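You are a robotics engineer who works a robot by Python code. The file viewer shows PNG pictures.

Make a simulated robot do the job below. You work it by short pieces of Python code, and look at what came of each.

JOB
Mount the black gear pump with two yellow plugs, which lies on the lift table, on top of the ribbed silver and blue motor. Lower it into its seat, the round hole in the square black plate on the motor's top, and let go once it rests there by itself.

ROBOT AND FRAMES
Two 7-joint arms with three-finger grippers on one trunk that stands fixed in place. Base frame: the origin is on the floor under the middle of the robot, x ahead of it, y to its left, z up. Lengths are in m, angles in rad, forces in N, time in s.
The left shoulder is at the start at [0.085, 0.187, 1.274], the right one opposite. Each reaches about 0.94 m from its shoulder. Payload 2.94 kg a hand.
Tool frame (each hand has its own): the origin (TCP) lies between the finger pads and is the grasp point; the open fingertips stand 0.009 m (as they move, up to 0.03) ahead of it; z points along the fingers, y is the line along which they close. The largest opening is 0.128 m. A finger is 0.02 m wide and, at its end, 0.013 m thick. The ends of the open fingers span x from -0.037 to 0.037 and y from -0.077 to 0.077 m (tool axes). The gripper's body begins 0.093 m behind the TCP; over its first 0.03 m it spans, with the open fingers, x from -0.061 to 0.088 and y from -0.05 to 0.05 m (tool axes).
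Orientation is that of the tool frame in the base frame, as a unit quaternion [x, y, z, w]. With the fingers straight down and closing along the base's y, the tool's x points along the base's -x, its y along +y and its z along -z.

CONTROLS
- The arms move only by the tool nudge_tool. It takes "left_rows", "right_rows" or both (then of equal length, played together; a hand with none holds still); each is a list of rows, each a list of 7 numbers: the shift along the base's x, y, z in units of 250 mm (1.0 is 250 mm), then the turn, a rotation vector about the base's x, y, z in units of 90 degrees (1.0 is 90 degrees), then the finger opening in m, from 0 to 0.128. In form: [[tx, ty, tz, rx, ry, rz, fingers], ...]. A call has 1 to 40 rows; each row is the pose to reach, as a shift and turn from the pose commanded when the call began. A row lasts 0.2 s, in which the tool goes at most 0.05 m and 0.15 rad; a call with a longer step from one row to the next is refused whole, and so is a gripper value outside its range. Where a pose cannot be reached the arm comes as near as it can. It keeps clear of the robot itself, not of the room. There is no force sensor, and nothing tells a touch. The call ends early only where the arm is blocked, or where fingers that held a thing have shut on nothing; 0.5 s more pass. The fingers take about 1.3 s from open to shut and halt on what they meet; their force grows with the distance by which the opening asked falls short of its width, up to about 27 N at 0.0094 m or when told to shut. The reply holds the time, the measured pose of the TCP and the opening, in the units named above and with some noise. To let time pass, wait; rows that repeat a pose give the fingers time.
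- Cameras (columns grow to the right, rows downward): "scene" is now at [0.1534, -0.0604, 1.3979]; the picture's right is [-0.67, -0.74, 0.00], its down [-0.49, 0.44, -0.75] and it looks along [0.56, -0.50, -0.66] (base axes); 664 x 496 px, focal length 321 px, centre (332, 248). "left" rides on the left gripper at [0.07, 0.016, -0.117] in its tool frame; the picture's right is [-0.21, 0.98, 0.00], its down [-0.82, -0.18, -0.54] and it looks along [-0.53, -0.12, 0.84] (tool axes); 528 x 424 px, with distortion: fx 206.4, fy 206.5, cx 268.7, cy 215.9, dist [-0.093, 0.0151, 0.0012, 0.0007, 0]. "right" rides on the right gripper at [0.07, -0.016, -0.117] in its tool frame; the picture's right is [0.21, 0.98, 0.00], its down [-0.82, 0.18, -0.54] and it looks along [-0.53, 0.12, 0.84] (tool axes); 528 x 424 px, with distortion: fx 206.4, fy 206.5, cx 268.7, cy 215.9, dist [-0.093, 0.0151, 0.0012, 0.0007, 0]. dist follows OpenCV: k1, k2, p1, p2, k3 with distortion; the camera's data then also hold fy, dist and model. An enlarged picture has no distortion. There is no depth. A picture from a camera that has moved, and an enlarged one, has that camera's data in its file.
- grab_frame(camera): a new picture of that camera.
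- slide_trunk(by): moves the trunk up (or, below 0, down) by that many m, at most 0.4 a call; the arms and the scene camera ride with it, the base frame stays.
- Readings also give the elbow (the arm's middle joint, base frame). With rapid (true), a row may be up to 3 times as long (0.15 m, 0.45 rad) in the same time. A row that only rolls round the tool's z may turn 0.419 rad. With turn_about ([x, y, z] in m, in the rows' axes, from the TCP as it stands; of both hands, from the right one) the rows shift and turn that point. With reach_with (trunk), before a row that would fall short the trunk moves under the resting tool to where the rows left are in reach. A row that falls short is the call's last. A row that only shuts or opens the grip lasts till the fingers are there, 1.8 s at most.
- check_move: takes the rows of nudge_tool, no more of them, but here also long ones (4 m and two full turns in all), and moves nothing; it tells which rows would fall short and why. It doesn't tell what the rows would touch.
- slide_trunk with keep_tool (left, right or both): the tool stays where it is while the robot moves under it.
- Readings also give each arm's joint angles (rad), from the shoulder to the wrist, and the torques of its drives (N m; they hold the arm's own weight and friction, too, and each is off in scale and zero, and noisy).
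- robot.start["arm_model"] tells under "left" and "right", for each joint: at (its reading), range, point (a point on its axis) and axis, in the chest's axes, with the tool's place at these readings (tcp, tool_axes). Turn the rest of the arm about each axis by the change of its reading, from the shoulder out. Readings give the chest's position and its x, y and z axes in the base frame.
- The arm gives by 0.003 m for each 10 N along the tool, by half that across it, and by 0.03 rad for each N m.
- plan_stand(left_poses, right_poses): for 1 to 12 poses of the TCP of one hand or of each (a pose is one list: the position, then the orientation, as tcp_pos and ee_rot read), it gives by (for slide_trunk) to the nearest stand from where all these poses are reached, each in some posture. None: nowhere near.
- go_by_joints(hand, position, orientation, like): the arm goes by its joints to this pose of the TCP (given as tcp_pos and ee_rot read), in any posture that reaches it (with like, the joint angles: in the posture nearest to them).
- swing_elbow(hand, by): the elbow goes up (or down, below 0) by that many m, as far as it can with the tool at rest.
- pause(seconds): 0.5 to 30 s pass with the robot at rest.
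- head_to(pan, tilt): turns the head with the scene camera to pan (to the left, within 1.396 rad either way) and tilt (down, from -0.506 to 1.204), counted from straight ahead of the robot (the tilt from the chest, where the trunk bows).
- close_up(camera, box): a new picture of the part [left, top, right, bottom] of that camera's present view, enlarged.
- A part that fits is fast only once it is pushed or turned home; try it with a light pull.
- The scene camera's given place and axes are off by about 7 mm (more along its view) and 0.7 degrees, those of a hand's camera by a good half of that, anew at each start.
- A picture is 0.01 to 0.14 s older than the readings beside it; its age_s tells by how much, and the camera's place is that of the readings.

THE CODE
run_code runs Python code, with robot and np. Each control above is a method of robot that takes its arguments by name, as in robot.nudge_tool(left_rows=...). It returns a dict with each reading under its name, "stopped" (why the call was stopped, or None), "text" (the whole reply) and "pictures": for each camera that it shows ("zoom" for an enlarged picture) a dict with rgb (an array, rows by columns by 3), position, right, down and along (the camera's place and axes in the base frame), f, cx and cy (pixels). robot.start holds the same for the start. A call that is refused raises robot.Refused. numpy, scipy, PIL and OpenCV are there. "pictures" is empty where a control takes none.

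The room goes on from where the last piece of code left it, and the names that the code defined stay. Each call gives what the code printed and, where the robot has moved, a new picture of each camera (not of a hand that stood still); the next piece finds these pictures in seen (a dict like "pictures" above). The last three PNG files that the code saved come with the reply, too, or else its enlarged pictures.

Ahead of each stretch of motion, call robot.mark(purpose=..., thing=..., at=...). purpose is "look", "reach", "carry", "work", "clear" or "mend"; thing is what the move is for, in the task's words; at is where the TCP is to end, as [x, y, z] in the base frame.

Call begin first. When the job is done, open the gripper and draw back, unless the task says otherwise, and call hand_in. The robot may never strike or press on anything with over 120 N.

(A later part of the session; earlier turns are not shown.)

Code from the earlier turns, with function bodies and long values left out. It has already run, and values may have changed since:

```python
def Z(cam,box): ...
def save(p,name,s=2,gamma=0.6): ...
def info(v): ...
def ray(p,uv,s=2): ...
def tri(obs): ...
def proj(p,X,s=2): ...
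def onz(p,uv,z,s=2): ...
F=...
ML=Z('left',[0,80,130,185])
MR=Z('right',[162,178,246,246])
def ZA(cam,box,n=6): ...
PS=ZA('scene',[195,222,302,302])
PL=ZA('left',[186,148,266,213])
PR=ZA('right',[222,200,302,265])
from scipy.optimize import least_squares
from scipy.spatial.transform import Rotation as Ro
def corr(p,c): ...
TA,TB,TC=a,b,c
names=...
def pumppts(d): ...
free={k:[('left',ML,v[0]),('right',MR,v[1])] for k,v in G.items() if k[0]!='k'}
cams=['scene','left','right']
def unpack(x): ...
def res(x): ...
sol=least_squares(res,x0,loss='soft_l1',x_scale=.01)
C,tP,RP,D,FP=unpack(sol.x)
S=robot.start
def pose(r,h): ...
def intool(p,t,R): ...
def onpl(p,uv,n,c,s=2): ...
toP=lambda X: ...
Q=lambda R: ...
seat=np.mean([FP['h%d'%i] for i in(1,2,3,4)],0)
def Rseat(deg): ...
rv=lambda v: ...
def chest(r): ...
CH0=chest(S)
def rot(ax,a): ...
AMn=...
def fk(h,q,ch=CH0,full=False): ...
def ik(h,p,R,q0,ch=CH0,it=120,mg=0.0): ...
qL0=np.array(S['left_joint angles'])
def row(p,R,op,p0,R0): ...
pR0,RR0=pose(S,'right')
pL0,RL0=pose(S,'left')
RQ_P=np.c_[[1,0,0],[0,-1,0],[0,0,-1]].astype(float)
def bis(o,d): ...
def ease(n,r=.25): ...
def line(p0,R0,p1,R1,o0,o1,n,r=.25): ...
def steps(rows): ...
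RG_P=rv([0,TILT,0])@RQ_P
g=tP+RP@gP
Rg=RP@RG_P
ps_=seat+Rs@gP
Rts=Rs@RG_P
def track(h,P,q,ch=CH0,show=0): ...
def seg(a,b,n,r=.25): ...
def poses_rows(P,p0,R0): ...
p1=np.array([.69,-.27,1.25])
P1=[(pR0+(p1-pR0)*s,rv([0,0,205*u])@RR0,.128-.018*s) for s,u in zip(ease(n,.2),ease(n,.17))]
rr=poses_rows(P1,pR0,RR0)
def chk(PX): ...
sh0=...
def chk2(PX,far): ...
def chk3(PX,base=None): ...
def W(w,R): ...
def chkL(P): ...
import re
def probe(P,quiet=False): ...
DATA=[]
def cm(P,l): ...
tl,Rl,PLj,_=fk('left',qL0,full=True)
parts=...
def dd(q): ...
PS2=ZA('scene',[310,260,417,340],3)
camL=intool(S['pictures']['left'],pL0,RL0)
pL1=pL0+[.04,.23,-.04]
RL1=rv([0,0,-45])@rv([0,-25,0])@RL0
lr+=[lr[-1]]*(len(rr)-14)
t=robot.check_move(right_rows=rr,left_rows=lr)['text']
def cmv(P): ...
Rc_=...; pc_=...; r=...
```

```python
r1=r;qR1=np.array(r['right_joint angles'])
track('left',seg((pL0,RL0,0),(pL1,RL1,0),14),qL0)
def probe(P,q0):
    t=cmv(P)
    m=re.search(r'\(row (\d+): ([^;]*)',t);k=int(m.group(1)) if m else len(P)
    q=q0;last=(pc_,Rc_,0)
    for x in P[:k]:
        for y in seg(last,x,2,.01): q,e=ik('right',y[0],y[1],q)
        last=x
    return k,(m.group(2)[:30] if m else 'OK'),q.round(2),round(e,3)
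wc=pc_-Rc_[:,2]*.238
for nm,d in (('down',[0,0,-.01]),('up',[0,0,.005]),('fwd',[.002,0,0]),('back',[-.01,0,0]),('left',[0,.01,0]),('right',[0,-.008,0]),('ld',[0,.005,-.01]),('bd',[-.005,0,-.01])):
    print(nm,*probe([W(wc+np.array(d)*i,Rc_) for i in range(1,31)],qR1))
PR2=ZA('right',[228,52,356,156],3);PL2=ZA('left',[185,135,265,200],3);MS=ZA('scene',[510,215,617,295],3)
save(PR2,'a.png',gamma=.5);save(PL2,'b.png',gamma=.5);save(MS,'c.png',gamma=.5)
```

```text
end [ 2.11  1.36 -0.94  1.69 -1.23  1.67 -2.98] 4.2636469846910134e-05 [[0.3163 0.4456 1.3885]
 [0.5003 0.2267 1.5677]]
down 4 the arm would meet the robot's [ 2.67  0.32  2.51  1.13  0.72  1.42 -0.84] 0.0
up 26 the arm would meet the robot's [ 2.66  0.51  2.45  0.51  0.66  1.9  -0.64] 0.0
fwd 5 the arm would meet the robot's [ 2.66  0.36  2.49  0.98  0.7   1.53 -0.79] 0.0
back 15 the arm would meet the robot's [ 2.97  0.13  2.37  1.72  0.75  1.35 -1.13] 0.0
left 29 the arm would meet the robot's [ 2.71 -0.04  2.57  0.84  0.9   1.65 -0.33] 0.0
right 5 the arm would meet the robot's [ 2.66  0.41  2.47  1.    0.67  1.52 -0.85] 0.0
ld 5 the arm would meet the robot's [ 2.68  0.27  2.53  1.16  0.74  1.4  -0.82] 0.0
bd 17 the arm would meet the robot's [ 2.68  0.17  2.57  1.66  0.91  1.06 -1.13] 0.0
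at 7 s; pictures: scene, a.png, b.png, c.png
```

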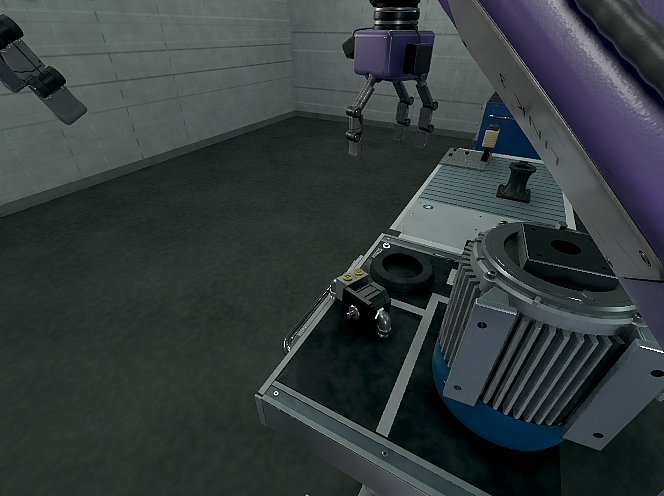

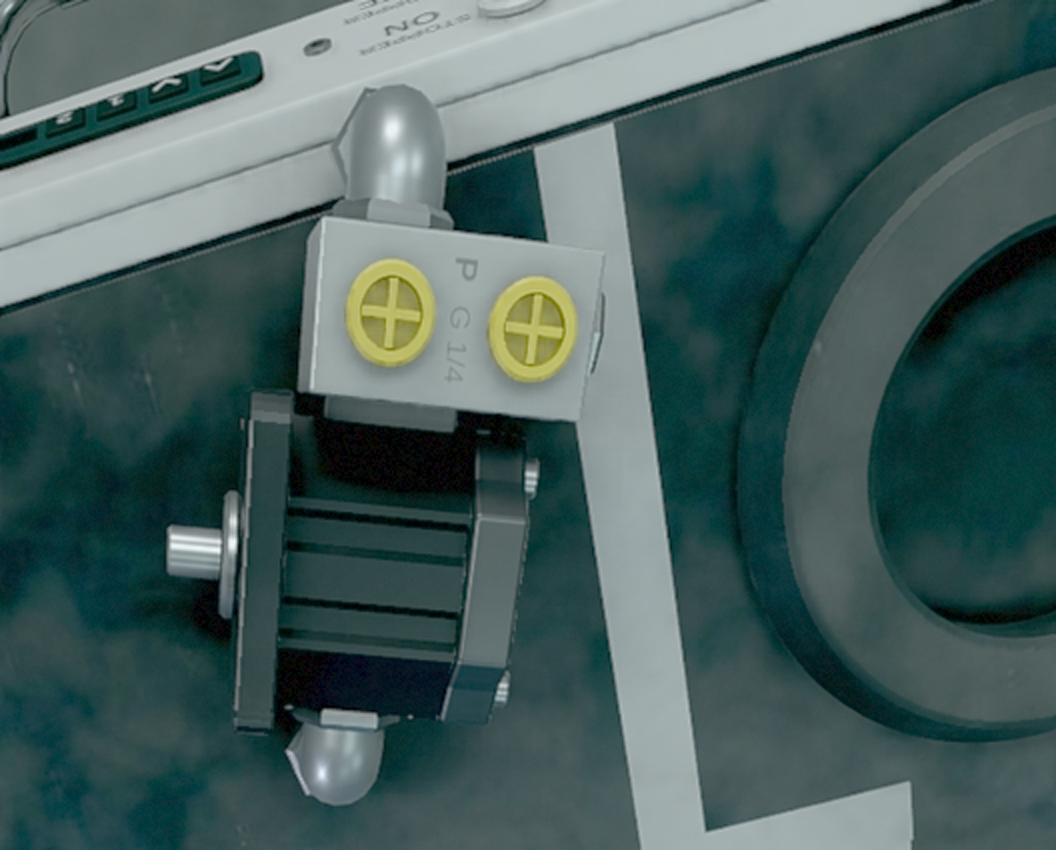

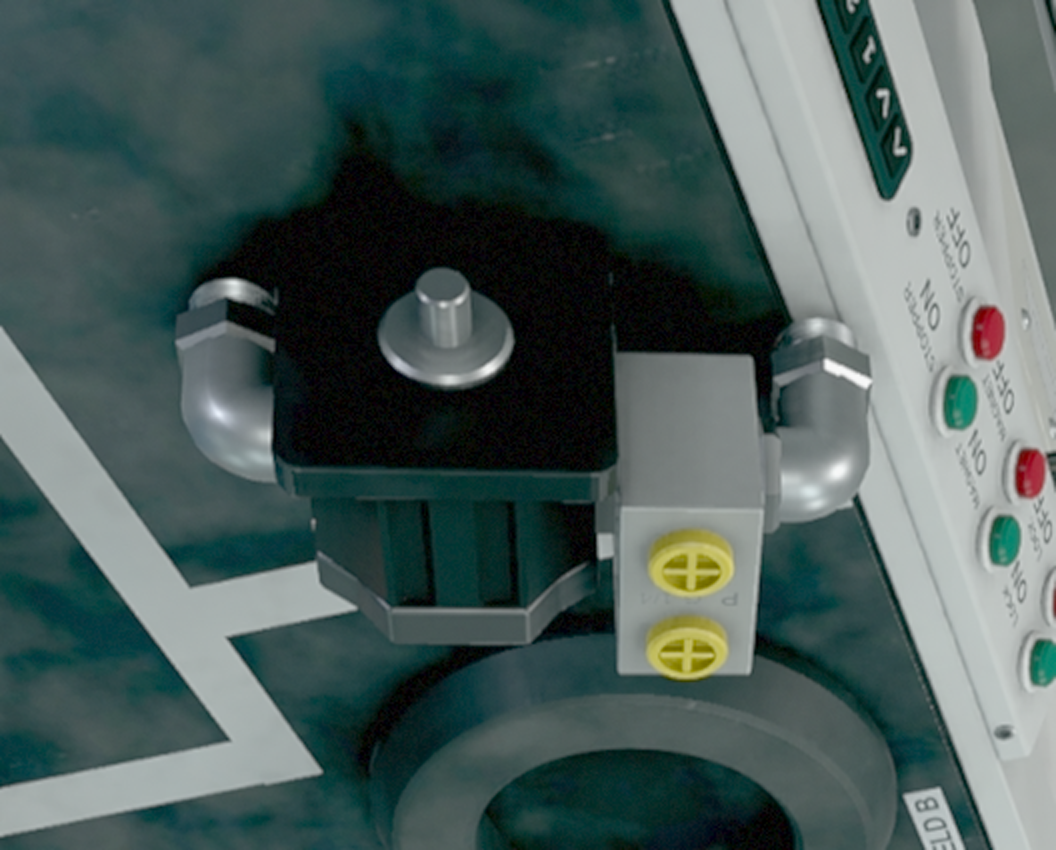

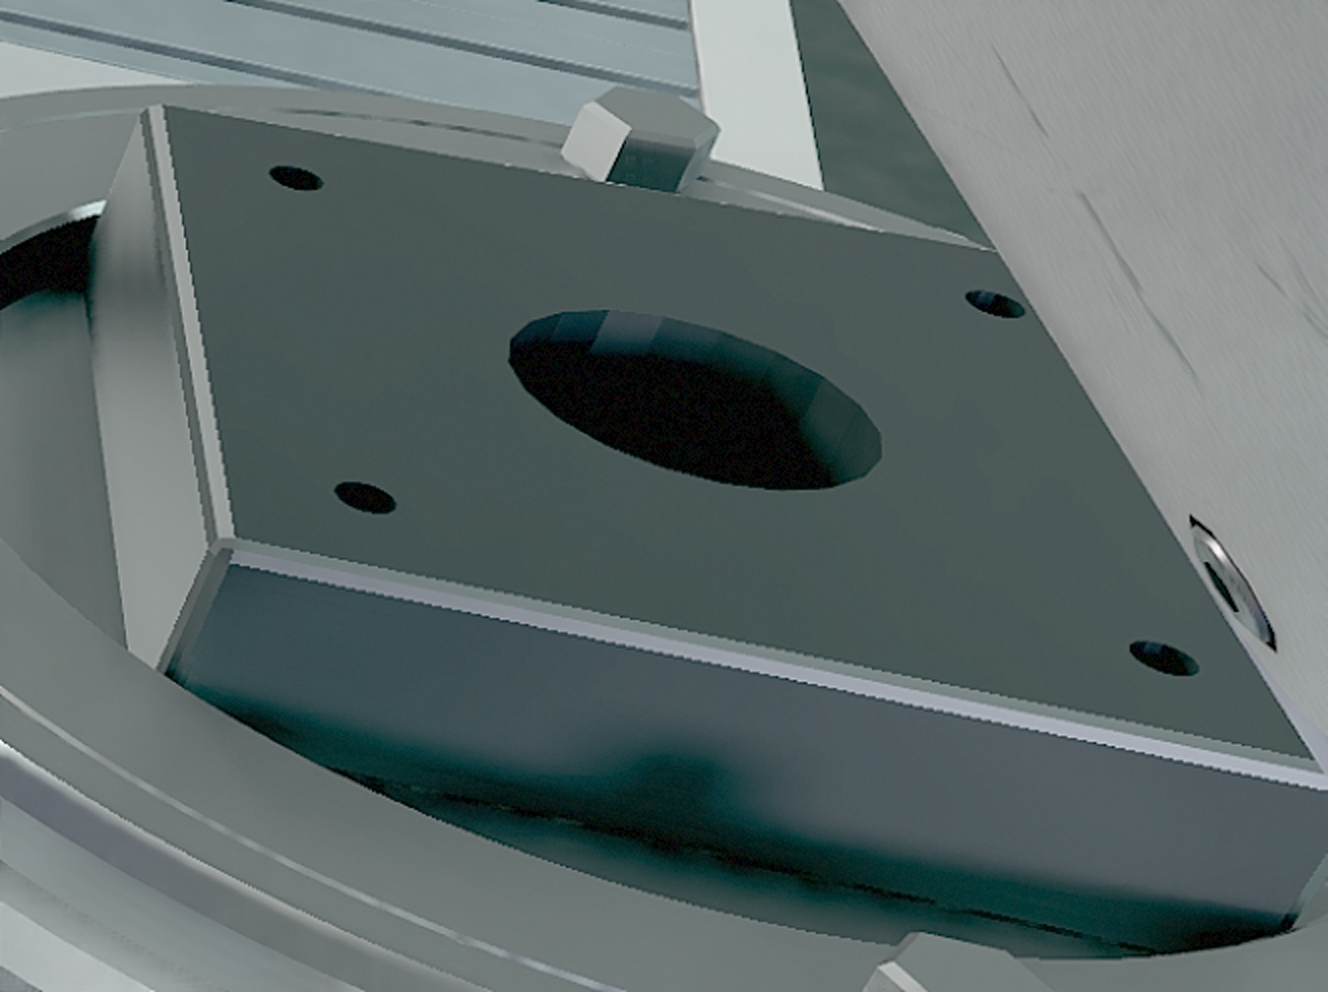

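```python
VIEWS={'PS':(PS,'scene',0),'PL':(PL,'left',1),'PR':(PR,'right',2),'PS2':(PS2,'scene',3),'PL2':(PL2,'left',4),'PR2':(PR2,'right',5),'MS':(MS,'scene',3),
'ML':(ML,'left',1),'MR':(MR,'right',2),'TA':(TA,'left',1),'TB':(TB,'right',2),'TC':(TC,'scene',0)}
vid={id(v[0]):k for k,v in VIEWS.items()}
OB=[]
for k,v in F.items():
    OB+=[(n_,k,uv) for n_,uv in zip(('PS','PL','PR'),v) if uv]
for k in free: OB+=[(vid[id(p)],k,uv) for c,p,uv in free[k]]
def add(n_,s=1,**kw):
    for k,uv in kw.items(): OB.append((n_,k,tuple((np.array(uv)+.5)*s-.5)))
add('PR2',plugA=(391,313),plugB=(534,328),b_fo=(323,216),b_ro=(605,252),b_fi=(309,393),b_ri=(580,421),shaft=(169,550),c_f1=(478,515),c_r1=(527,521),c_f2=(459,660),c_r2=(506,665),c_f3=(441,719),c_r3=(489,723),tape4=(705,832),tape5=(910,781),pscr=(317,46))
add('PL2',plugA=(691,568),plugB=(686,653),shaft=(442,286),b_fi=(620,507),b_fo=(763,509),b_ri=(618,673),b_ro=(751,674),b_fob=(751,355),c_f1=(527,608),c_f2=(389,606),c_r1=(528,642),c_r2=(392,640),tape3=(190,588),tape4=(226,638),tape5=(322,772),pscr=(913,221))
add('PS2',2,plugA=(233,102),plugB=(301,70),shaft=(239,346),b_fo=(163,113),b_fi=(233,160),b_ri=(363,89),b_ro=(297,50))
add('MS',h3=(296,178),h4=(995,304),h1=(1164,658),h2=(365,497),bolt2=(651,113))
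PK=set(pumppts(D));fk=sorted({k for n_,k,uv in OB if k not in PK});NV=6;ND=len(names)
def unpack(x):
    C=dict(zip(cams,x[:18].reshape(3,6)));d=dict(zip(names,x[24:24+ND]));E=x[24+ND:24+ND+6*NV].reshape(-1,6)
    return C,x[18:21],Ro.from_rotvec(x[21:24]).as_matrix(),d,E,dict(zip(fk,x[24+ND+6*NV:].reshape(-1,3)))
def res(x):
    C,t,R,d,E,fp=unpack(x);r=[]
    for c in cams:
        k=1 if c=='scene' else .6
        r+=list(C[c][:3]/(0.004*k))+list(C[c][3:]/(0.007*k))
    r+=list((E/[.0004,.0004,.0004,.001,.001,.001]).ravel())
    P={k:t+R@v for k,v in pumppts(d).items()};P.update(fp)
    V={n_:corr(p,C[c]+E[i]) for n_,(p,c,i) in VIEWS.items()}
    for n_,k,uv in OB: r+=list((proj(V[n_],P[k])[0]-uv)/1.2)
    for ks in (('h1','h2','h3','h4'),('riv3','riv4','riv5'),('tape1','tape2','tape3','tape4','tape5'),('riv1','riv2')):
        zs=np.array([fp[k][2] for k in ks]);r+=list((zs-zs.mean())/.0002)
    return np.array(r)
def BA():
    global C,tP,RP,D,E,FP,sol,seat,VC
    x0=np.r_[np.concatenate([C[c] for c in cams]),tP,Ro.from_matrix(RP).as_rotvec(),[D[k] for k in names],np.zeros(6*NV),np.concatenate([tri([(VIEWS[n_][0],uv) for n_,kk,uv in OB if kk==k])[0] for k in fk])]
    sol=least_squares(res,x0,loss='soft_l1',x_scale=.01,max_nfev=40)
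    C,tP,RP,D,E,FP=unpack(sol.x);seat=np.mean([FP['h%d'%i] for i in(1,2,3,4)],0)
    VC={n_:corr(p,C[c]+E[i]) for n_,(p,c,i) in VIEWS.items()}
    print(np.sqrt(np.mean(sol.fun**2)),np.abs(sol.fun).max());print(C);print(E);print(tP,RP,seat);print({k:round(float(v),4) for k,v in D.items()})
    cov=np.linalg.inv(sol.jac.T@sol.jac);print(np.sqrt(np.diag(cov))[:24])
BA();print({k:FP[k] for k in('h1','h2','h3','h4','tape3')})
print('hex',[toP(onpl(VC['PR2'],u,RP[:,2],RP[:,2]@tP+.02)) for u in((604,293),(602,335),(593,371))])
print('plate',np.array([Rseat(-39.3).T@(onz(VC['MS'],u,seat[2]-dz)-seat) for u,dz in(((163,106),0),((234,538),0),((1313,758),0),((211,548),.002),((230,563),.002),((143,110),.002))]))
print('hole',[round(float(np.linalg.norm(onz(VC['MS'],u,seat[2])-seat)),4) for u in((509,355),(610,310),(882,445),(790,490),(772,352),(612,445))])
print('pilot',[toP(onpl(VC['PL2'],u,RP[:,1],RP[:,1]@tP+.002)) for u in((378,340),(514,342))],[toP(onpl(VC['PR2'],u,RP[:,2],RP[:,2]@tP+z)) for u,z in(((232,490),0),((226,617),0),((225,555),.018),((239,555),.018),((195,526),0),((195,578),0),((272,392),.038),((255,731),.038))])
```

```text
0.8449236540094134 3.8492374246451297
{'scene': array([-0.0001,  0.0034, -0.0039,  0.0047, -0.001 , -0.0102]), 'left': array([-0.0012, -0.0012,  0.0034,  0.0013, -0.0002, -0.0021]), 'right': array([ 0.0023, -0.0007, -0.006 ,  0.0039,  0.0024, -0.0042])}
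[[-0.0001  0.     -0.     -0.     -0.0004 -0.0002]
 [-0.0001 -0.     -0.      0.0002 -0.0001  0.0003]
 [ 0.0001  0.     -0.0001 -0.0001  0.0002 -0.0001]
 [ 0.0001 -0.     -0.      0.0001  0.0004  0.0001]
 [ 0.     -0.      0.0001 -0.0001  0.0001 -0.0004]
 [-0.     -0.     -0.      0.0003 -0.0001 -0.    ]]
[ 0.6735 -0.2398  0.8575] [[ 0.9057 -0.4182  0.0694]
 [ 0.422   0.905  -0.0542]
 [-0.0401  0.0783  0.9961]] [ 0.4359 -0.4551  1.1561]
{'bx0': 0.0459, 'bx1': 0.0854, 'by0': -0.0165, 'by1': -0.0925, 'bz': 0.0431, 'bzb': -0.0134, 'cw': 0.0196, 'cy0': -0.067, 'cy1': -0.082, 'cz': 0.0398, 'h': 0.0368, 'sy': 0.0213, 'px': 0.0658, 'py0': -0.036, 'py1': -0.0749, 'pz': 0.0493, 'cx2': 0.0402, 'cz2': 0.0192, 'scx': 0.0403, 'scy0': -0.0189, 'scy1': -0.0595, 'scz': 0.0134}
[0.0014 0.0018 0.0023 0.0019 0.0023 0.002  0.0014 0.0015 0.0025 0.0017 0.002  0.0022 0.0014 0.0013 0.0026 0.0015 0.0023 0.0024 0.0008 0.0009 0.0022
 0.003  0.0035 0.0028]
{'h1': array([ 0.3838, -0.4605,  1.156 ]), 'h2': array([ 0.4306, -0.403 ,  1.1561]), 'h3': array([ 0.4881, -0.4498,  1.1561]), 'h4': array([ 0.4412, -0.5071,  1.1561]), 'tape3': array([ 0.6553, -0.4186,  0.8092])}
hex [array([ 0.0777, -0.0991,  0.02  ]), array([ 0.0677, -0.1003,  0.02  ]), array([ 0.0587, -0.0993,  0.02  ])]
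plate [[ 0.0507  0.      0.0511]
 [-0.0514  0.      0.051 ]
 [-0.0509  0.     -0.0466]
 [-0.0511  0.002   0.0526]
 [-0.0534  0.002   0.0509]
 [ 0.0527  0.002   0.0526]]
hole [0.0183, 0.0185, 0.0184, 0.0184, 0.0179, 0.0178]
pilot [array([-0.0182,  0.002 ,  0.0016]), array([0.0183, 0.002 , 0.001 ])] [array([ 0.0182,  0.0028, -0.    ]), array([-0.0178,  0.0028, -0.    ]), array([0.0015, 0.0044, 0.018 ]), array([0.0018, 0.0001, 0.018 ]), array([ 0.0073,  0.0137, -0.    ]), array([-0.0073,  0.0131,  0.    ]), array([ 0.0449, -0.0062,  0.038 ]), array([-0.0448, -0.0069,  0.038 ])]
at 7 s; pictures: none, as the robot has not moved
```

```python
def fkm(h,q,ch=CH0,full=False):
    m=AMn[h];R=ch[1].copy();t=ch[0].copy();P=[];A=[]
    for i in range(7):
        p=m['P'][i];P.append(R@p+t);A.append(R@m['A'][i])
        Ri=rot(m['A'][i],q[i]-m['at'][i]);t=t+R@(p-Ri@p);R=R@Ri
    if full: return R@m['tcp']+t,R@m['T'],np.array(P),np.array(A)
    return R@m['tcp']+t,R@m['T']
FKEYS=fk;fk=fkm
gP=np.array([.0662,-.0545,.0175]);g=tP+RP@gP;Rg=RP@RG_P
robot.mark(purpose='reach',thing='black gear pump',at=[.676,-.273,1.005])
r=robot.slide_trunk(by=-.25);print(r['text'])
pc_,Rc_=pose(r,'right');qc=np.array(r['right_joint angles']);CH=chest(r)
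PX=seg((pc_,Rc_,.11),(g+[0,0,.07],Rg,.11),10,.01)+[(g,Rg,.11)]
print(cmv(PX));track('right',PX,qc,CH,show=2);print(fk('right',qc,CH,True)[2])
```

```text
time: 11.0
left_tcp_pos: [0.5719, 0.1553, 1.1032]
left_ee_rot: [0.373, 0.902, -0.082, 0.2]
left_opening: 0.1278
left_joint angles: [2.126, 1.304, -0.447, 1.838, -1.332, 1.953, -2.779]
left_joint torques: [16.94, 5.78, 5.92, -1.55, -0.88, -0.69, -0.23]
left_elbow: [0.4055, 0.4388, 1.0737]
right_tcp_pos: [0.676, -0.2716, 1.0075]
right_ee_rot: [0.988, 0.153, 0.002, 0.002]
right_opening: 0.112
right_joint angles: [2.855, 0.11, 1.948, 1.349, 1.086, 1.674, -1.134]
right_joint torques: [24.6, 3.46, -9.36, -4.96, 0.08, -0.24, -0.05]
right_elbow: [0.4272, -0.0449, 1.1949]
trunk travel left (down, up): [-0.208, 0.339]
chest position: [0.0931, 0.0005, 1.0072]
chest axes: [[0.7741, 0.0, -0.6331], [0.0, 1.0, 0.0], [0.6331, 0.0, 0.7741]]
head pan, tilt: [-0.3, 0.602]
right hand would fall short: row 6, 8, 9, 10, 11 (row 6: the arm would meet the robot's body; short by 0.011 m and 0.035 rad; the last pose is in reach with the trunk moved by 0.05 m; with reach_with the robot looks for a place from which the rows are in reach)
0 [ 2.83  0.13  1.96  1.29  1.08  1.69 -1.11] 0.0 [ 0.4352 -0.0527  1.1891]
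2 [ 2.78  0.17  1.97  1.18  1.08  1.72 -1.08] 0.0 [ 0.4482 -0.0679  1.1767]
4 [ 2.73  0.21  1.99  1.05  1.07  1.75 -1.04] 0.0 [ 0.4611 -0.086   1.1629]
6 [ 2.67  0.27  2.01  0.9   1.07  1.8  -0.98] 0.0 [ 0.4737 -0.1086  1.1473]
8 [ 2.61  0.35  2.03  0.69  1.08  1.86 -0.9 ] 0.0 [ 0.4861 -0.1393  1.1286]
10 [ 2.5   0.32  2.06  0.71  1.11  1.77 -0.91] 0.0 [ 0.4965 -0.1363  1.0879]
end [ 2.5   0.32  2.06  0.71  1.11  1.77 -0.91] 9.791688829792879e-05 [[ 0.4965 -0.1363  1.0879]
 [ 0.8112 -0.2574  1.0999]]
[[ 0.1086 -0.1251  0.9945]
 [ 0.1389 -0.1856  1.0219]
 [ 0.2206 -0.1355  1.0741]
 [ 0.4279 -0.0453  1.1958]
 [ 0.5196 -0.1041  1.2218]
 [ 0.6735 -0.2711  1.2462]
 [ 0.6737 -0.2712  1.1912]]
at 11 s; pictures: scene, right, left
```

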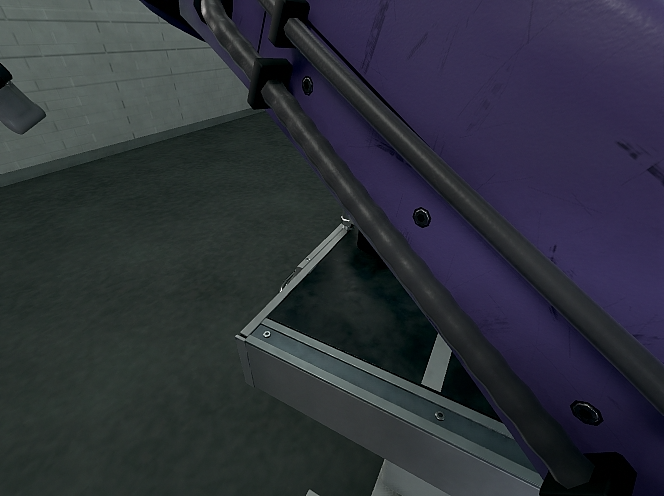

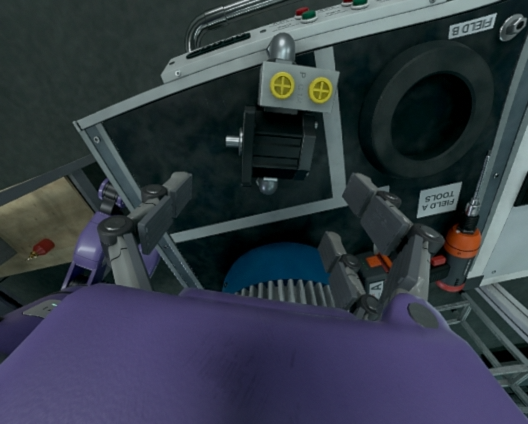

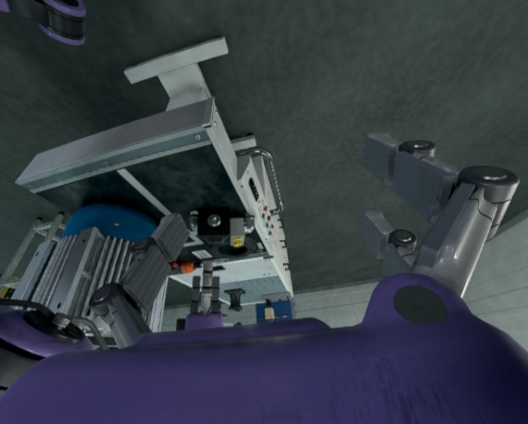

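```python
r2=r;pl_,Rl_=pose(r,'left');ql=np.array(r['left_joint angles'])
def probeL(P):
    t=robot.check_move(left_rows=poses_rows(P,pl_,Rl_))['text']
    m=re.search(r'\(row (\d+): ([^;]*)',t);k=int(m.group(1)) if m else len(P)
    q=ql
    for x in P[:k]: q,e=ik('left',x[0],x[1],q,CH)
    return k,t[:200],q.round(2),round(e,3)
for tgt in ([2.95,1.3],[2.95,.7]):
    P=[]
    for s in np.linspace(0,1,31)[1:]:
        q=ql.copy();q[:2]+=(np.array(tgt)-ql[:2])*s;q[3]+=(.7-ql[3])*min(1,2*s);q[5]+=(1-ql[5])*min(1,2*s);P.append(fk('left',q,CH)+(.128,))
    print(probeL(P))
for q2_,q4_ in ((.11,1.349),(.3,.7),(.8,.7)):
  for n in (30,3):
    P=[]
    for s in np.linspace(0,1,6)[1:]:
        q=qc.copy();q[1]+=(q2_-qc[1])*s;q[3]+=(q4_-qc[3])*s;P.append(fk('right',q,CH)+(.11,))
    for s in np.linspace(0,1,n+1)[1:]:
        q_=q.copy();q_[0]-=.9*s;P.append(fk('right',q_,CH)+(.11,))
    print(q2_,q4_,n,cmv(P))
```

```text
(5, "left hand would fall short: row 5, 6, 7, 8, 9, 10, 11, 12, 13, 14, 15, 16, 17, 18, 19, 20, 21, 22, 23, 24, 25, 26, 27, 28, 29, 30 (row 5: the arm would meet the robot's body; short by 0.033 m and 0.10", array([ 2.22,  1.24, -0.33,  1.46, -1.41,  1.71, -2.76]), np.float64(0.0))
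(4, "left hand would fall short: row 4, 5, 6, 7, 8, 9, 10, 11, 12, 13, 14, 15, 16, 17, 18, 19, 20, 21, 22, 23, 24, 25, 26, 27, 28, 29, 30 (row 4: the arm would meet the robot's body; short by 0.011 m and 0", array([ 2.21,  1.18, -0.37,  1.53, -1.38,  1.75, -2.77]), np.float64(0.0))
0.11 1.349 30 right hand would fall short: row 18, 19, 20, 21, 22, 23, 24, 25, 26, 27, 28, 29, 30, 31, 32, 33, 34, 35 (row 18: the arm would meet the robot's body; short by 0.015 m and 0.035 rad; another posture of the arm reaches the last pose; with reach_with the robot looks for a place from which the rows are in reach)
0.11 1.349 3 right hand would fall short: row 6, 7, 8 (row 6: the arm would meet the robot's body; short by 0.02 m and 0.035 rad; another posture of the arm reaches the last pose; with reach_with the robot looks for a place from which the rows are in reach)
0.3 0.7 30 right hand would fall short: row 9, 12, 13, 14, 15, 16, 17, 18, 19, 20, 21, 22, 23, 24, 25, 26, 27, 28, 29, 30, 31, 32, 33, 34, 35 (row 9: the arm would meet the robot's body; short by 0.01 m and 0.017 rad; another posture of the arm reaches the last pose; with reach_with the robot looks for a place from which the rows are in reach)
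0.3 0.7 3 right hand would fall short: row 6, 7, 8 (row 6: the arm would meet the robot's body; short by 0.107 m and 0.175 rad; another posture of the arm reaches the last pose; with reach_with the robot looks for a place from which the rows are in reach)
0.8 0.7 30 right hand would fall short: row 11, 14, 15, 16, 17, 18, 19, 20, 21, 22, 23, 24, 25, 26, 27, 28, 29, 30, 31, 32, 33, 34, 35 (row 11: the arm would meet the robot's body; short by 0.015 m and 0.035 rad; another posture of the arm reaches the last pose; with reach_with the robot looks for a place from which the rows are in reach)
0.8 0.7 3 right hand would fall short: row 6, 7, 8 (row 6: the arm would meet the robot's body; short by 0.076 m and 0.14 rad; another posture of the arm reaches the last pose; with reach_with the robot looks for a place from which the rows are in reach)
at 11 s; pictures: scene
```

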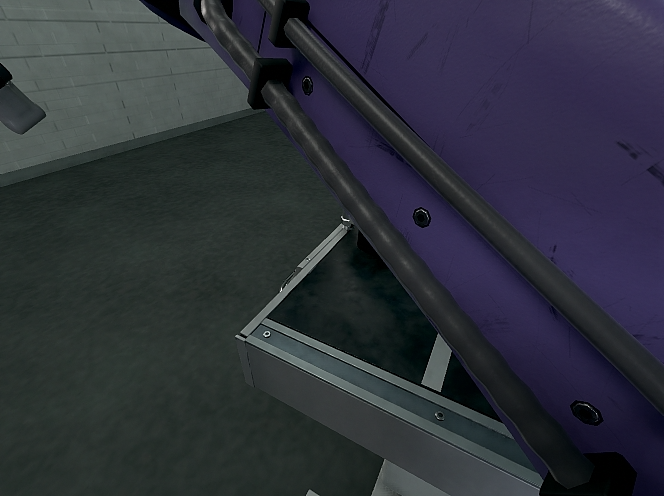

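```python
def CHat(d): return (CH[0]+[-.23*d,0,.975*d],rv([0,np.degrees(-1.05*d),0])@CH[1])
foot=np.array([[.404,-.289,z] for z in np.linspace(.9,1.125,10)]+[[.374,-.324,1.125]])
def sweep(p,R,ch,q):
    q,e=ik('right',p,R,q,ch);out=[]
    if e>1e-3:return out
    for sg in (1,-1):
        qq=q.copy()
        for i in range(40):
            t,Rt,P,A=fk('right',qq,ch,True)
            arm=np.r_[np.linspace(P[1],P[3],20),np.linspace(P[3],P[5],20)]
            out.append((qq.copy(),P[3],np.linalg.norm(arm[:,None]-foot[None],axis=2).min()))
            n=np.linalg.svd(np.r_[np.cross(A,t-P).T,A.T])[2][-1];n*=np.sign(n[2])*sg
            qn=qq+.05*n
            if (qn>AMn['right']['hi']).any() or (qn<AMn['right']['lo']).any():break
            qq,e=ik('right',p,R,qn,ch)
    return sorted([o for o in out if o[0][0]>2.75],key=lambda o:o[0][2])
for tl_ in (10,7):
  Rg_=RP@rv([0,tl_,0])@RQ_P;Rs_=Rseat(-39.2)@rv([0,tl_,0])@RQ_P;ps_=seat+Rseat(-39.2)@gP
  for d in (-.05,-.08,-.11):
    for nm,p,R in (('pre',g+[0,0,.07],Rg_),('grasp',g,Rg_),('over',ps_+[0,0,.05],Rs_),('seat',ps_,Rs_),('out',ps_-Rs_[:,2]*.07,Rs_)):
        o=sweep(p,R,CHat(d),qc)
        print(tl_,d,nm,*([x for k in (0,-1) for x in (o[k][0][[0,1,2,3,5]].round(2),round(o[k][2],3))] if o else ['none']))
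```

```text
10 -0.05 pre [2.75 0.49 2.36 0.52 1.9 ] 0.11 [2.78 0.52 2.53 0.51 1.87] 0.104
10 -0.05 grasp [2.75 0.43 2.46 0.73 1.69] 0.126 [2.77 0.46 2.56 0.73 1.67] 0.12
10 -0.05 over [2.75 0.26 1.53 1.17 1.5 ] 0.165 [2.96 0.29 1.9  1.17 1.6 ] 0.169
10 -0.05 seat [2.76 0.2  1.67 1.29 1.47] 0.177 [2.96 0.26 2.   1.29 1.57] 0.176
10 -0.05 out [2.75 0.22 1.74 1.06 1.69] 0.172 [2.96 0.31 2.16 1.06 1.81] 0.165
10 -0.08 pre [2.76 0.48 2.08 0.47 2.01] 0.11 [2.84 0.55 2.54 0.46 1.93] 0.099
10 -0.08 grasp [2.75 0.37 2.17 0.74 1.81] 0.137 [2.85 0.47 2.54 0.73 1.71] 0.121
10 -0.08 over [2.76 0.3  1.39 1.11 1.5 ] 0.154 [2.96 0.29 1.75 1.11 1.57] 0.164
10 -0.08 seat [2.75 0.22 1.52 1.26 1.45] 0.17 [2.96 0.25 1.85 1.25 1.54] 0.175
10 -0.08 out [2.76 0.24 1.58 1.02 1.67] 0.165 [2.96 0.29 2.01 1.02 1.78] 0.165
10 -0.11 pre [2.89 0.59 2.57 0.37 2.01] 0.091 [2.89 0.59 2.57 0.37 2.01] 0.091
10 -0.11 grasp [2.76 0.35 1.94 0.73 1.93] 0.14 [2.93 0.49 2.55 0.72 1.76] 0.118
10 -0.11 over [2.76 0.36 1.21 1.04 1.51] 0.14 [2.95 0.32 1.58 1.05 1.55] 0.154
10 -0.11 seat [2.76 0.26 1.38 1.21 1.45] 0.16 [2.96 0.25 1.71 1.21 1.52] 0.17
10 -0.11 out [2.75 0.28 1.39 0.97 1.67] 0.155 [2.95 0.29 1.82 0.97 1.74] 0.162
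7 -0.05 pre [2.75 0.41 2.14 0.65 1.87] 0.127 [2.84 0.51 2.55 0.64 1.77] 0.111
7 -0.05 grasp [2.75 0.37 2.33 0.83 1.67] 0.14 [2.81 0.45 2.55 0.82 1.6 ] 0.126
7 -0.05 over [2.75 0.22 1.52 1.22 1.43] 0.173 [2.95 0.24 1.85 1.22 1.52] 0.179
7 -0.05 seat [2.76 0.16 1.66 1.34 1.4 ] 0.185 [2.97 0.22 1.98 1.34 1.5 ] 0.181
7 -0.05 out [2.76 0.17 1.73 1.14 1.61] 0.184 [2.96 0.24 2.11 1.13 1.72] 0.18
7 -0.08 pre [2.75 0.4  1.88 0.61 1.99] 0.127 [2.91 0.53 2.57 0.6  1.82] 0.106
7 -0.08 grasp [2.76 0.33 2.1  0.83 1.78] 0.146 [2.9  0.47 2.56 0.82 1.63] 0.124
7 -0.08 over [2.76 0.26 1.38 1.17 1.43] 0.162 [2.95 0.25 1.71 1.17 1.49] 0.173
7 -0.08 seat [2.76 0.19 1.52 1.31 1.39] 0.177 [2.96 0.21 1.84 1.31 1.47] 0.18
7 -0.08 out [2.76 0.19 1.57 1.1  1.6 ] 0.177 [2.96 0.23 1.96 1.1  1.69] 0.179
7 -0.11 pre [2.85 0.45 2.   0.54 2.01] 0.118 [2.96 0.56 2.56 0.54 1.9 ] 0.101
7 -0.11 grasp [2.76 0.31 1.87 0.82 1.91] 0.148 [2.96 0.46 2.5  0.81 1.69] 0.125
7 -0.11 over [2.76 0.32 1.21 1.1  1.44] 0.148 [2.95 0.28 1.57 1.1  1.49] 0.164
7 -0.11 seat [2.76 0.22 1.37 1.26 1.39] 0.167 [2.96 0.22 1.7  1.26 1.45] 0.178
7 -0.11 out [2.75 0.23 1.39 1.05 1.59] 0.166 [2.97 0.23 1.81 1.05 1.67] 0.175
at 11 s; pictures: none, as the robot has not moved
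```

```python
PR3=ZA('right',[190,25,390,200],2)
TILT=9;RG_P=rv([0,TILT,0])@RQ_P;Rg=RP@RG_P
pre=g+RP@[0,0,.07]
robot.mark(purpose='reach',thing='black gear pump',at=[float(x) for x in pre])
r=robot.slide_trunk(by=-.065,keep_tool='right');print(r['text'])
def upd(r):
    global pc_,Rc_,qc,CH
    pc_,Rc_=pose(r,'right');qc=np.array(r['right_joint angles']);CH=chest(r)
upd(r)
n=8;w=Ro.from_matrix(Rg@Rc_.T).as_rotvec()
PX=[(pc_+(pre-pc_)*[1-(1-s)**1.5,1-(1-s)**1.5,s],Ro.from_rotvec(w*s).as_matrix()@Rc_,.112) for s in ease(n)]
t=cmv(PX+seg(PX[-1],(g,Rg,.112),6));print(t)
if t.startswith('every'):
    r=robot.nudge_tool(right_rows=poses_rows(PX,pc_,Rc_));print(r['text']);upd(r)
    PR4=ZA('right',[140,70,440,320],3);save(PR4,'a.png',gamma=.6)
```

```text
time: 12.7
left_tcp_pos: [0.5811, 0.1564, 1.0241]
left_ee_rot: [0.373, 0.903, -0.089, 0.192]
left_opening: 0.1278
left_joint angles: [2.129, 1.281, -0.365, 1.873, -1.339, 2.005, -2.737]
left_joint torques: [17.39, 6.3, 5.77, -1.86, -0.85, -0.8, -0.28]
left_elbow: [0.4324, 0.4315, 0.9855]
right_tcp_pos: [0.6762, -0.2717, 1.0062]
right_ee_rot: [0.988, 0.153, 0.002, 0.002]
right_opening: 0.112
right_joint angles: [2.962, 0.134, 1.819, 1.283, 1.061, 1.817, -1.141]
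right_joint torques: [23.98, 3.35, -8.76, -5.13, 0.03, -0.04, -0.04]
right_elbow: [0.4397, -0.0524, 1.1446]
trunk travel left (down, up): [-0.143, 0.404]
chest position: [0.1145, -0.0006, 0.9388]
chest axes: [[0.7336, -0.0001, -0.6796], [0.0, 1.0, -0.0001], [0.6796, 0.0001, 0.7336]]
head pan, tilt: [-0.3, 0.602]
the left hand was carried 0.01 m aside
right hand would fall short: row 4, 5, 6, 7, 8, 9, 10, 11, 12, 13, 14 (row 4: the arm would meet the robot's body; short by 0.021 m and 0.035 rad; the last pose is in reach with the trunk moved by -0.1 m; with reach_with the robot looks for a place from which the rows are in reach)
at 13 s; pictures: scene, left, 329_zoom.png, 330_zoom.png
```

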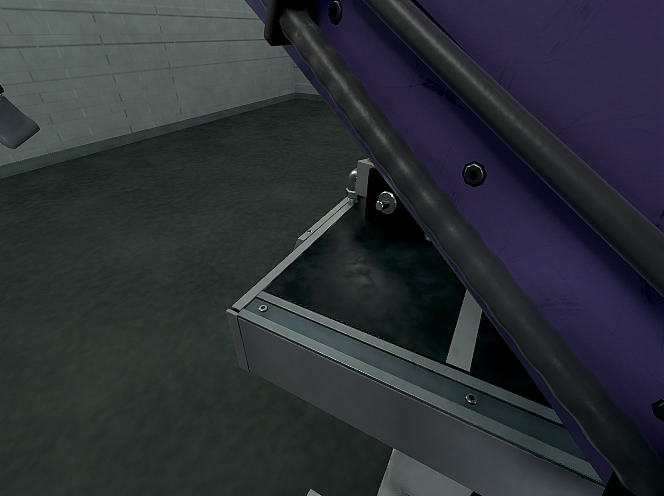

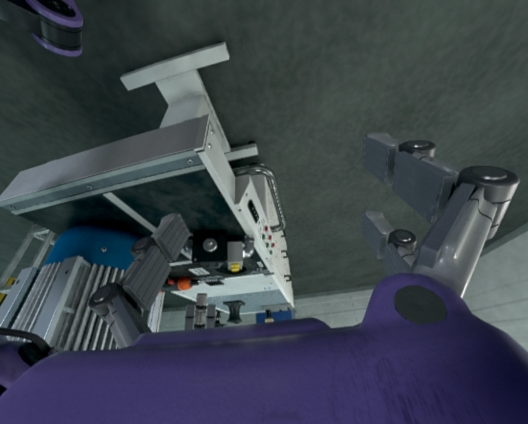

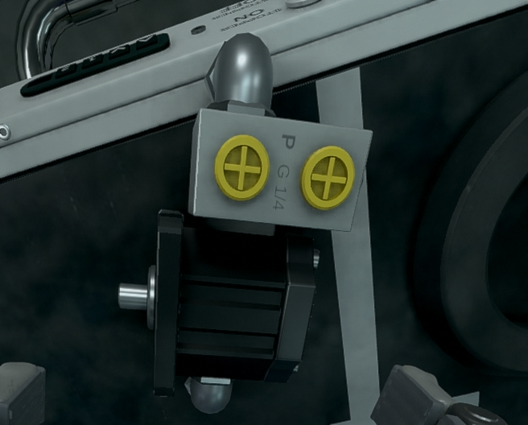

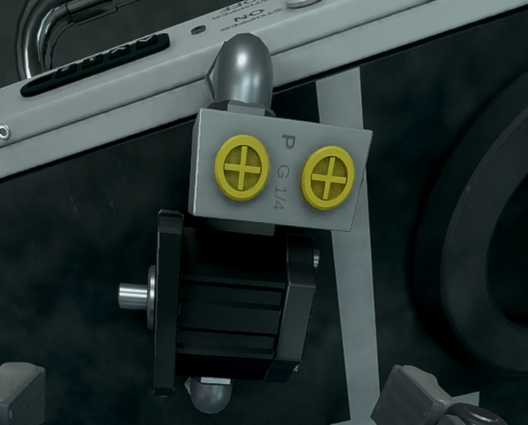

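```python
info(seen['scene'])
track('right',PX+seg(PX[-1],(g,Rg,.112),6),qc,CH,show=1)
for q2_,q4_ in ((.134,1.283),(.35,.3),(.8,.3),(1.3,.3)):
    P=[]
    for s in np.linspace(0,1,11)[1:]:
        q=qc.copy();q[1]+=(q2_-qc[1])*s;q[3]+=(q4_-qc[3])*s;P.append(fk('right',q,CH)+(.11,))
    for s in range(1,31):
        q_=q.copy();q_[0]-=.015*s;P.append(fk('right',q_,CH)+(.11,))
    print(q2_,q4_,cmv(P))
```

```text
{'position': [0.2787, -0.0281, 1.0748], 'right': [-0.2964, -0.9551, 0.0001], 'down': [-0.5408, 0.1678, -0.8242], 'along': [0.7872, -0.2443, -0.5662], 'f': 320.9, 'cx': 332.0, 'cy': 248.0, 'age_s': 0.039, 'rgb': (496, 664, 3)}
0 [ 2.95  0.14  1.83  1.26  1.06  1.82 -1.13] 0.0 [ 0.4419 -0.0552  1.1439]
1 [ 2.92  0.18  1.84  1.17  1.07  1.84 -1.1 ] 0.0 [ 0.452  -0.0674  1.1367]
2 [ 2.88  0.22  1.86  1.05  1.08  1.86 -1.05] 0.0 [ 0.4645 -0.0848  1.1266]
3 [ 2.84  0.27  1.88  0.93  1.09  1.89 -1.01] 0.0 [ 0.4761 -0.1038  1.1159]
4 [ 2.79  0.33  1.9   0.8   1.09  1.93 -0.96] 0.0 [ 0.4866 -0.1243  1.1045]
5 [ 2.75  0.38  1.92  0.66  1.1   1.96 -0.91] 0.0001 [ 0.4955 -0.1459  1.0923]
6 [ 2.72  0.42  1.93  0.57  1.11  1.99 -0.88] 0.0 [ 0.5009 -0.1613  1.083 ]
7 [ 2.71  0.43  1.94  0.54  1.11  2.   -0.87] 0.0 [ 0.5023 -0.1652  1.0802]
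8 [ 2.71  0.42  1.94  0.57  1.11  1.99 -0.88] 0.0001 [ 0.5025 -0.1602  1.0788]
9 [ 2.7   0.38  1.94  0.65  1.11  1.95 -0.92] 0.0 [ 0.503  -0.1472  1.074 ]
10 [ 2.69  0.35  1.94  0.71  1.11  1.92 -0.95] 0.0 [ 0.5036 -0.1366  1.0687]
11 [ 2.68  0.32  1.94  0.76  1.11  1.89 -0.97] 0.0 [ 0.5041 -0.1275  1.0629]
12 [ 2.67  0.3   1.95  0.81  1.12  1.86 -0.99] 0.0 [ 0.5047 -0.1197  1.0568]
13 [ 2.66  0.29  1.95  0.82  1.12  1.85 -0.99] 0.0 [ 0.5049 -0.1173  1.0547]
end [ 2.66  0.29  1.95  0.82  1.12  1.85 -0.99] 8.486738761402527e-05 [[ 0.5049 -0.1173  1.0547]
 [ 0.8075 -0.2592  1.1007]]
0.134 1.283 right hand would fall short: row 39, 40 (row 39: the arm would meet the robot's body; short by 0.007 m and 0.017 rad; the last pose is in reach with the trunk moved by 0.05 m; with reach_with the robot looks for a place from which the rows are in reach)
0.35 0.3 right hand would fall short: row 18, 19, 20, 21, 22, 23, 24, 25, 26, 27, 28, 29, 30, 31, 32, 33, 34, 35, 36, 37, 38, 39, 40 (row 18: the arm would meet the robot's body; short by 0.008 m and 0.017 rad; no clear posture reaches the last pose from here; it does with the tool turned by [0.105, -0.471, 0.192] rad about the base axes; with reach_with the robot looks for a place from which the rows are in reach)
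0.8 0.3 right hand would fall short: row 14, 18, 19, 20, 21, 22, 23, 24, 25, 26, 27, 28, 29, 30, 31, 32, 33, 34, 35, 36, 37, 38, 39, 40 (row 14: the arm would meet the robot's body; short by 0.007 m and 0.017 rad; no clear posture reaches the last pose from here; it does with the tool turned by [0.262, -0.454, 0.052] rad about the base axes; with reach_with the robot looks for a place from which the rows are in reach)
1.3 0.3 right hand would fall short: row 13, 20, 23, 24, 25, 26, 27, 28, 29, 30, 31, 32, 33, 34, 35, 36, 37, 38, 39, 40 (row 13: the arm would meet the robot's body; short by 0.005 m and 0.017 rad; the last pose is in reach with the trunk moved by 0.1 m; with reach_with the robot looks for a place from which the rows are in reach)
at 13 s; pictures: scene
```

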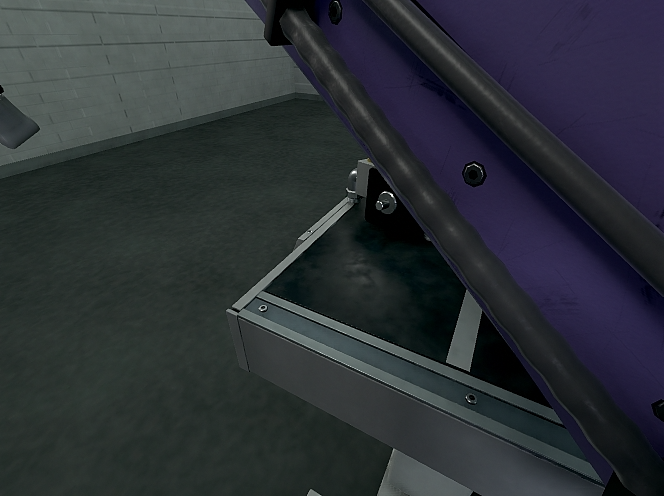

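```python
def first(t):
    m=re.search(r'\(row (\d+): ([^;]*)',t);return (int(m.group(1)),m.group(2)) if m else 'OK'
for n in (10,12,14,16,20,24,30):
    for ex_ in (1.5,1):
        PX=[(pc_+(pre-pc_)*[1-(1-s)**ex_,1-(1-s)**ex_,s],Ro.from_rotvec(w*s).as_matrix()@Rc_,.112) for s in ease(n,.15)]
        t=cmv(PX+seg(PX[-1],(g,Rg,.112),10));print(n,ex_,t[:t.find(';')])
```

```text
10 1.5 right hand would fall short: row 5, 6, 7, 8, 9, 10, 11, 12, 13, 14, 15, 16, 17, 18, 19, 20 (row 5: the arm would meet the robot's body
10 1 right hand would fall short: row 6, 7, 8, 9, 10, 11, 12, 13, 14, 15, 16, 17, 18, 19, 20 (row 6: the arm would meet the robot's body
12 1.5 right hand would fall short: row 5, 7, 8, 9, 10, 11, 12, 13, 14, 15, 16, 17, 18, 19, 20, 21, 22 (row 5: the arm would meet the robot's body
12 1 right hand would fall short: row 5, 7, 8, 9, 10, 11, 12, 13, 14, 15, 16, 17, 18, 19, 20, 21, 22 (row 5: the arm would meet the robot's body
14 1.5 right hand would fall short: row 5, 7, 9, 10, 11, 12, 13, 14, 15, 16, 17, 18, 19, 20, 21, 22, 23, 24 (row 5: the arm would meet the robot's body
14 1 right hand would fall short: row 5, 8, 10, 11, 12, 13, 14, 15, 16, 17, 18, 19, 20, 21, 22, 23, 24 (row 5: the arm would meet the robot's body
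16 1.5 right hand would fall short: row 5, 8, 10, 11, 12, 13, 14, 15, 16, 17, 18, 19, 20, 21, 22, 23, 24, 25, 26 (row 5: the arm would meet the robot's body
16 1 right hand would fall short: row 9, 11, 12, 13, 14, 15, 16, 17, 18, 19, 20, 21, 22, 23, 24, 25, 26 (row 9: the arm would meet the robot's body
20 1.5 right hand would fall short: row 9, 12, 13, 14, 15, 16, 17, 18, 19, 20, 21, 22, 23, 24, 25, 26, 27, 28, 29, 30 (row 9: the arm would meet the robot's body
20 1 right hand would fall short: row 11, 14, 15, 16, 17, 18, 19, 20, 21, 22, 23, 24, 25, 26, 27, 28, 29, 30 (row 11: the arm would meet the robot's body
24 1.5 right hand would fall short: row 14, 17, 18, 19, 20, 21, 22, 23, 24, 25, 26, 27, 28, 29, 30, 31, 32, 33, 34 (row 14: the arm would meet the robot's body
24 1 right hand would fall short: row 16, 17, 18, 19, 20, 21, 22, 23, 24, 25, 26, 27, 28, 29, 30, 31, 32, 33, 34 (row 16: the arm would meet the robot's body
30 1.5 right hand would fall short: row 20, 23, 24, 25, 26, 27, 28, 29, 30, 31, 32, 33, 34, 35, 36, 37, 38, 39, 40 (row 20: the arm would meet the robot's body
30 1 right hand would fall short: row 22, 23, 24, 25, 26, 27, 28, 29, 30, 31, 32, 33, 34, 35, 36, 37, 38, 39, 40 (row 22: the arm would meet the robot's body
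at 13 s; pictures: scene
```

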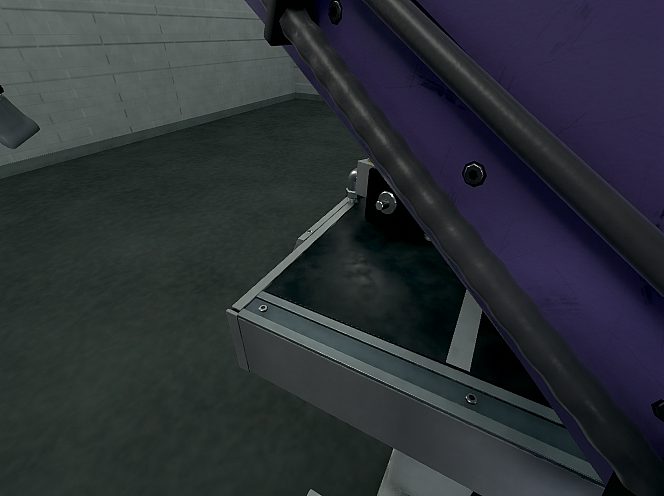

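```python
robot.mark(purpose='reach',thing='black gear pump',at=[float(x) for x in pre])
r=robot.head_to(pan=0.0,tilt=0.4);upd(r)
for n in (8,16):
    PX=[(pc_+(pre-pc_)*[1-(1-s)**1.5,1-(1-s)**1.5,s],Ro.from_rotvec(w*s).as_matrix()@Rc_,.112) for s in ease(n,.15)]
    t=cmv(PX+seg(PX[-1],(g,Rg,.112),10));print(n,t)
```

```text
8 right hand would fall short: row 3, 4, 5, 6, 7, 8, 9, 10, 11, 12, 13, 14, 15, 16, 17, 18 (row 3: the arm would meet the robot's body; short by 0.019 m and 0.035 rad; the last pose is in reach with the trunk moved by -0.1 m; with reach_with the robot looks for a place from which the rows are in reach)
16 right hand would fall short: row 5, 8, 10, 11, 12, 13, 14, 15, 16, 17, 18, 19, 20, 21, 22, 23, 24, 25, 26 (row 5: the arm would meet the robot's body; short by 0.01 m and 0.017 rad; the last pose is in reach with the trunk moved by -0.1 m; with reach_with the robot looks for a place from which the rows are in reach)
at 14 s; pictures: scene
```

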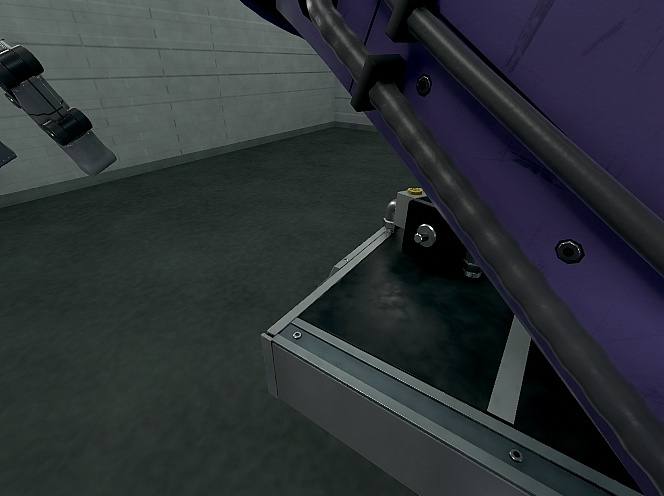

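```python
def sweep(p,R,ch,q,qmin=0):
    q,e=ik('right',p,R,q,ch);out=[]
    if e>1e-3:return out
    for sg in (1,-1):
        qq=q.copy()
        for i in range(80):
            t,Rt,P,A=fk('right',qq,ch,True)
            arm=np.r_[np.linspace(P[1],P[3],20),np.linspace(P[3],P[5],20)]
            out.append((qq.copy(),P[3],np.linalg.norm(arm[:,None]-foot[None],axis=2).min()))
            n=np.linalg.svd(np.r_[np.cross(A,t-P).T,A.T])[2][-1];n*=np.sign(n[2])*sg
            qn=qq+.025*n
            if (qn>AMn['right']['hi']).any() or (qn<AMn['right']['lo']).any():break
            qq,e=ik('right',p,R,qn,ch)
    return sorted([o for o in out if o[0][0]>qmin],key=lambda o:o[0][2])
pm,Rm=fk('right',qc,CH);off=pm-pc_;print(off)
for tgt in (pre,g,g+[-.03,0,0],pc_+[0,0,-.3]):
    PX=seg((pc_,Rc_,.112),(tgt,Rg,.112),40,.01);t=cmv(PX);print(t[:t.find(';')])
    if 'row ' in t and 'short' in t:
        bad=[int(x) for x in re.findall(r'\d+',t[:t.find('(')])];k=max(i for i in range(1,41) if i not in bad)
        o=sweep(PX[k-1][0]+off,PX[k-1][1],CH,qc);print(k,o[-1][0])
```

```text
[-0.0004 -0.0011  0.    ]
right hand would fall short: row 35, 36, 37, 38, 39, 40 (row 35: the arm would meet the robot's body
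34 [ 2.9429  0.5037  2.5622  0.7241  0.4843  1.7664 -0.7596]
right hand would fall short: row 36, 37, 38, 39, 40 (row 36: the arm would meet the robot's body
35 [ 2.9237  0.4434  2.562   0.9073  0.5233  1.6071 -0.8092]
every row is in reac
right hand would fall short: row 36, 37, 38, 39, 40 (row 36: the arm would meet the robot's body
35 [ 2.9115  0.299   2.5592  1.4478  0.6862  1.1923 -1.0408]
at 14 s; pictures: scene
```

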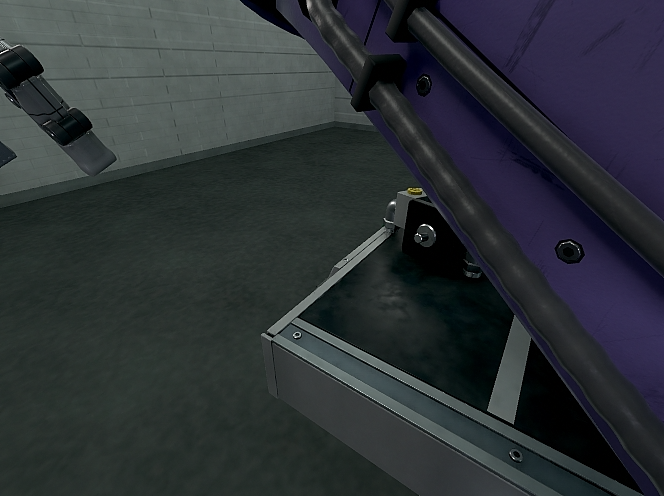

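```python
robot.mark(purpose='reach',thing='black gear pump',at=[float(x) for x in pre])
r=robot.slide_trunk(by=-.045);print(r['text']);upd(r)
for tl_ in (9,7):
  Rg_=RP@rv([0,tl_,0])@RQ_P;Rp_=RP@rv([0,tl_-4,0])@RQ_P
  pre=g+RP@[0,0,.055]
  for n in (12,16,22):
    PX=[(pc_+(pre-pc_)*[s,s,s**2],Ro.from_rotvec(Ro.from_matrix(Rp_@Rc_.T).as_rotvec()*s).as_matrix()@Rc_,.112) for s in ease(n,.15)]
    t=cmv(PX+seg(PX[-1],(g,Rg_,.112),14));print(tl_,n,t[:160])
  for p,R in ((pre,Rp_),(g,Rg_)):
    o=sweep(p,R,CH,qc);print(o[-1])
```

```text
time: 15.0
left_tcp_pos: [0.5973, 0.1554, 0.9582]
left_ee_rot: [0.37, 0.908, -0.095, 0.174]
left_opening: 0.1278
left_joint angles: [2.14, 1.283, -0.367, 1.871, -1.333, 2.009, -2.731]
left_joint torques: [16.71, 6.75, 5.1, -1.83, -0.98, -0.81, -0.34]
left_elbow: [0.4504, 0.4308, 0.9223]
right_tcp_pos: [0.6754, -0.2736, 0.9625]
right_ee_rot: [0.988, 0.154, 0.0, 0.0]
right_opening: 0.112
right_joint angles: [2.96, 0.106, 1.698, 1.33, 1.108, 1.887, -1.208]
right_joint torques: [24.49, 2.22, -9.12, -4.49, 0.13, -0.24, -0.12]
right_elbow: [0.4584, -0.0401, 1.084]
trunk travel left (down, up): [-0.098, 0.449]
chest position: [0.13, 0.0001, 0.8895]
chest axes: [[0.7043, 0.0, -0.7099], [0.0, 1.0, 0.0], [0.7099, 0.0, 0.7043]]
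head pan, tilt: [-0.19, 0.527]
the left hand was carried 0.016 m aside
9 12 right hand would fall short: row 10 (row 10: the arm would meet the robot's body; short by 0.011 m and 0.017 rad; the last pose is in reach with the trunk moved
9 16 right hand would fall short: row 13 (row 13: the arm would meet the robot's body; short by 0.007 m and 0.017 rad; the last pose is in reach with the trunk moved
9 22 every row is in reach
(array([ 2.9649,  0.4445,  2.287 ,  0.7224,  0.7388,  1.8448, -0.865 ]), array([ 0.4858, -0.1555,  1.0921]), np.float64(0.12517326836977738))
(array([ 2.967 ,  0.4492,  2.4961,  0.8241,  0.543 ,  1.7233, -0.8223]), array([ 0.4876, -0.1526,  1.0887]), np.float64(0.1268699566037087))
7 12 right hand would fall short: row 9 (row 9: the arm would meet the robot's body; short by 0.009 m and 0.017 rad; the last pose is in reach with the trunk moved b
7 16 every row is in reach
7 22 every row is in reach
(array([ 2.9669,  0.4115,  2.2128,  0.7832,  0.8204,  1.8245, -0.9091]), array([ 0.4839, -0.1448,  1.0933]), np.float64(0.13261316879194276))
(array([ 2.9626,  0.405 ,  2.3903,  0.8773,  0.6583,  1.7087, -0.8809]), array([ 0.4865, -0.1391,  1.0877]), np.float64(0.13606981013006886))
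at 15 s; pictures: scene, right, left
```

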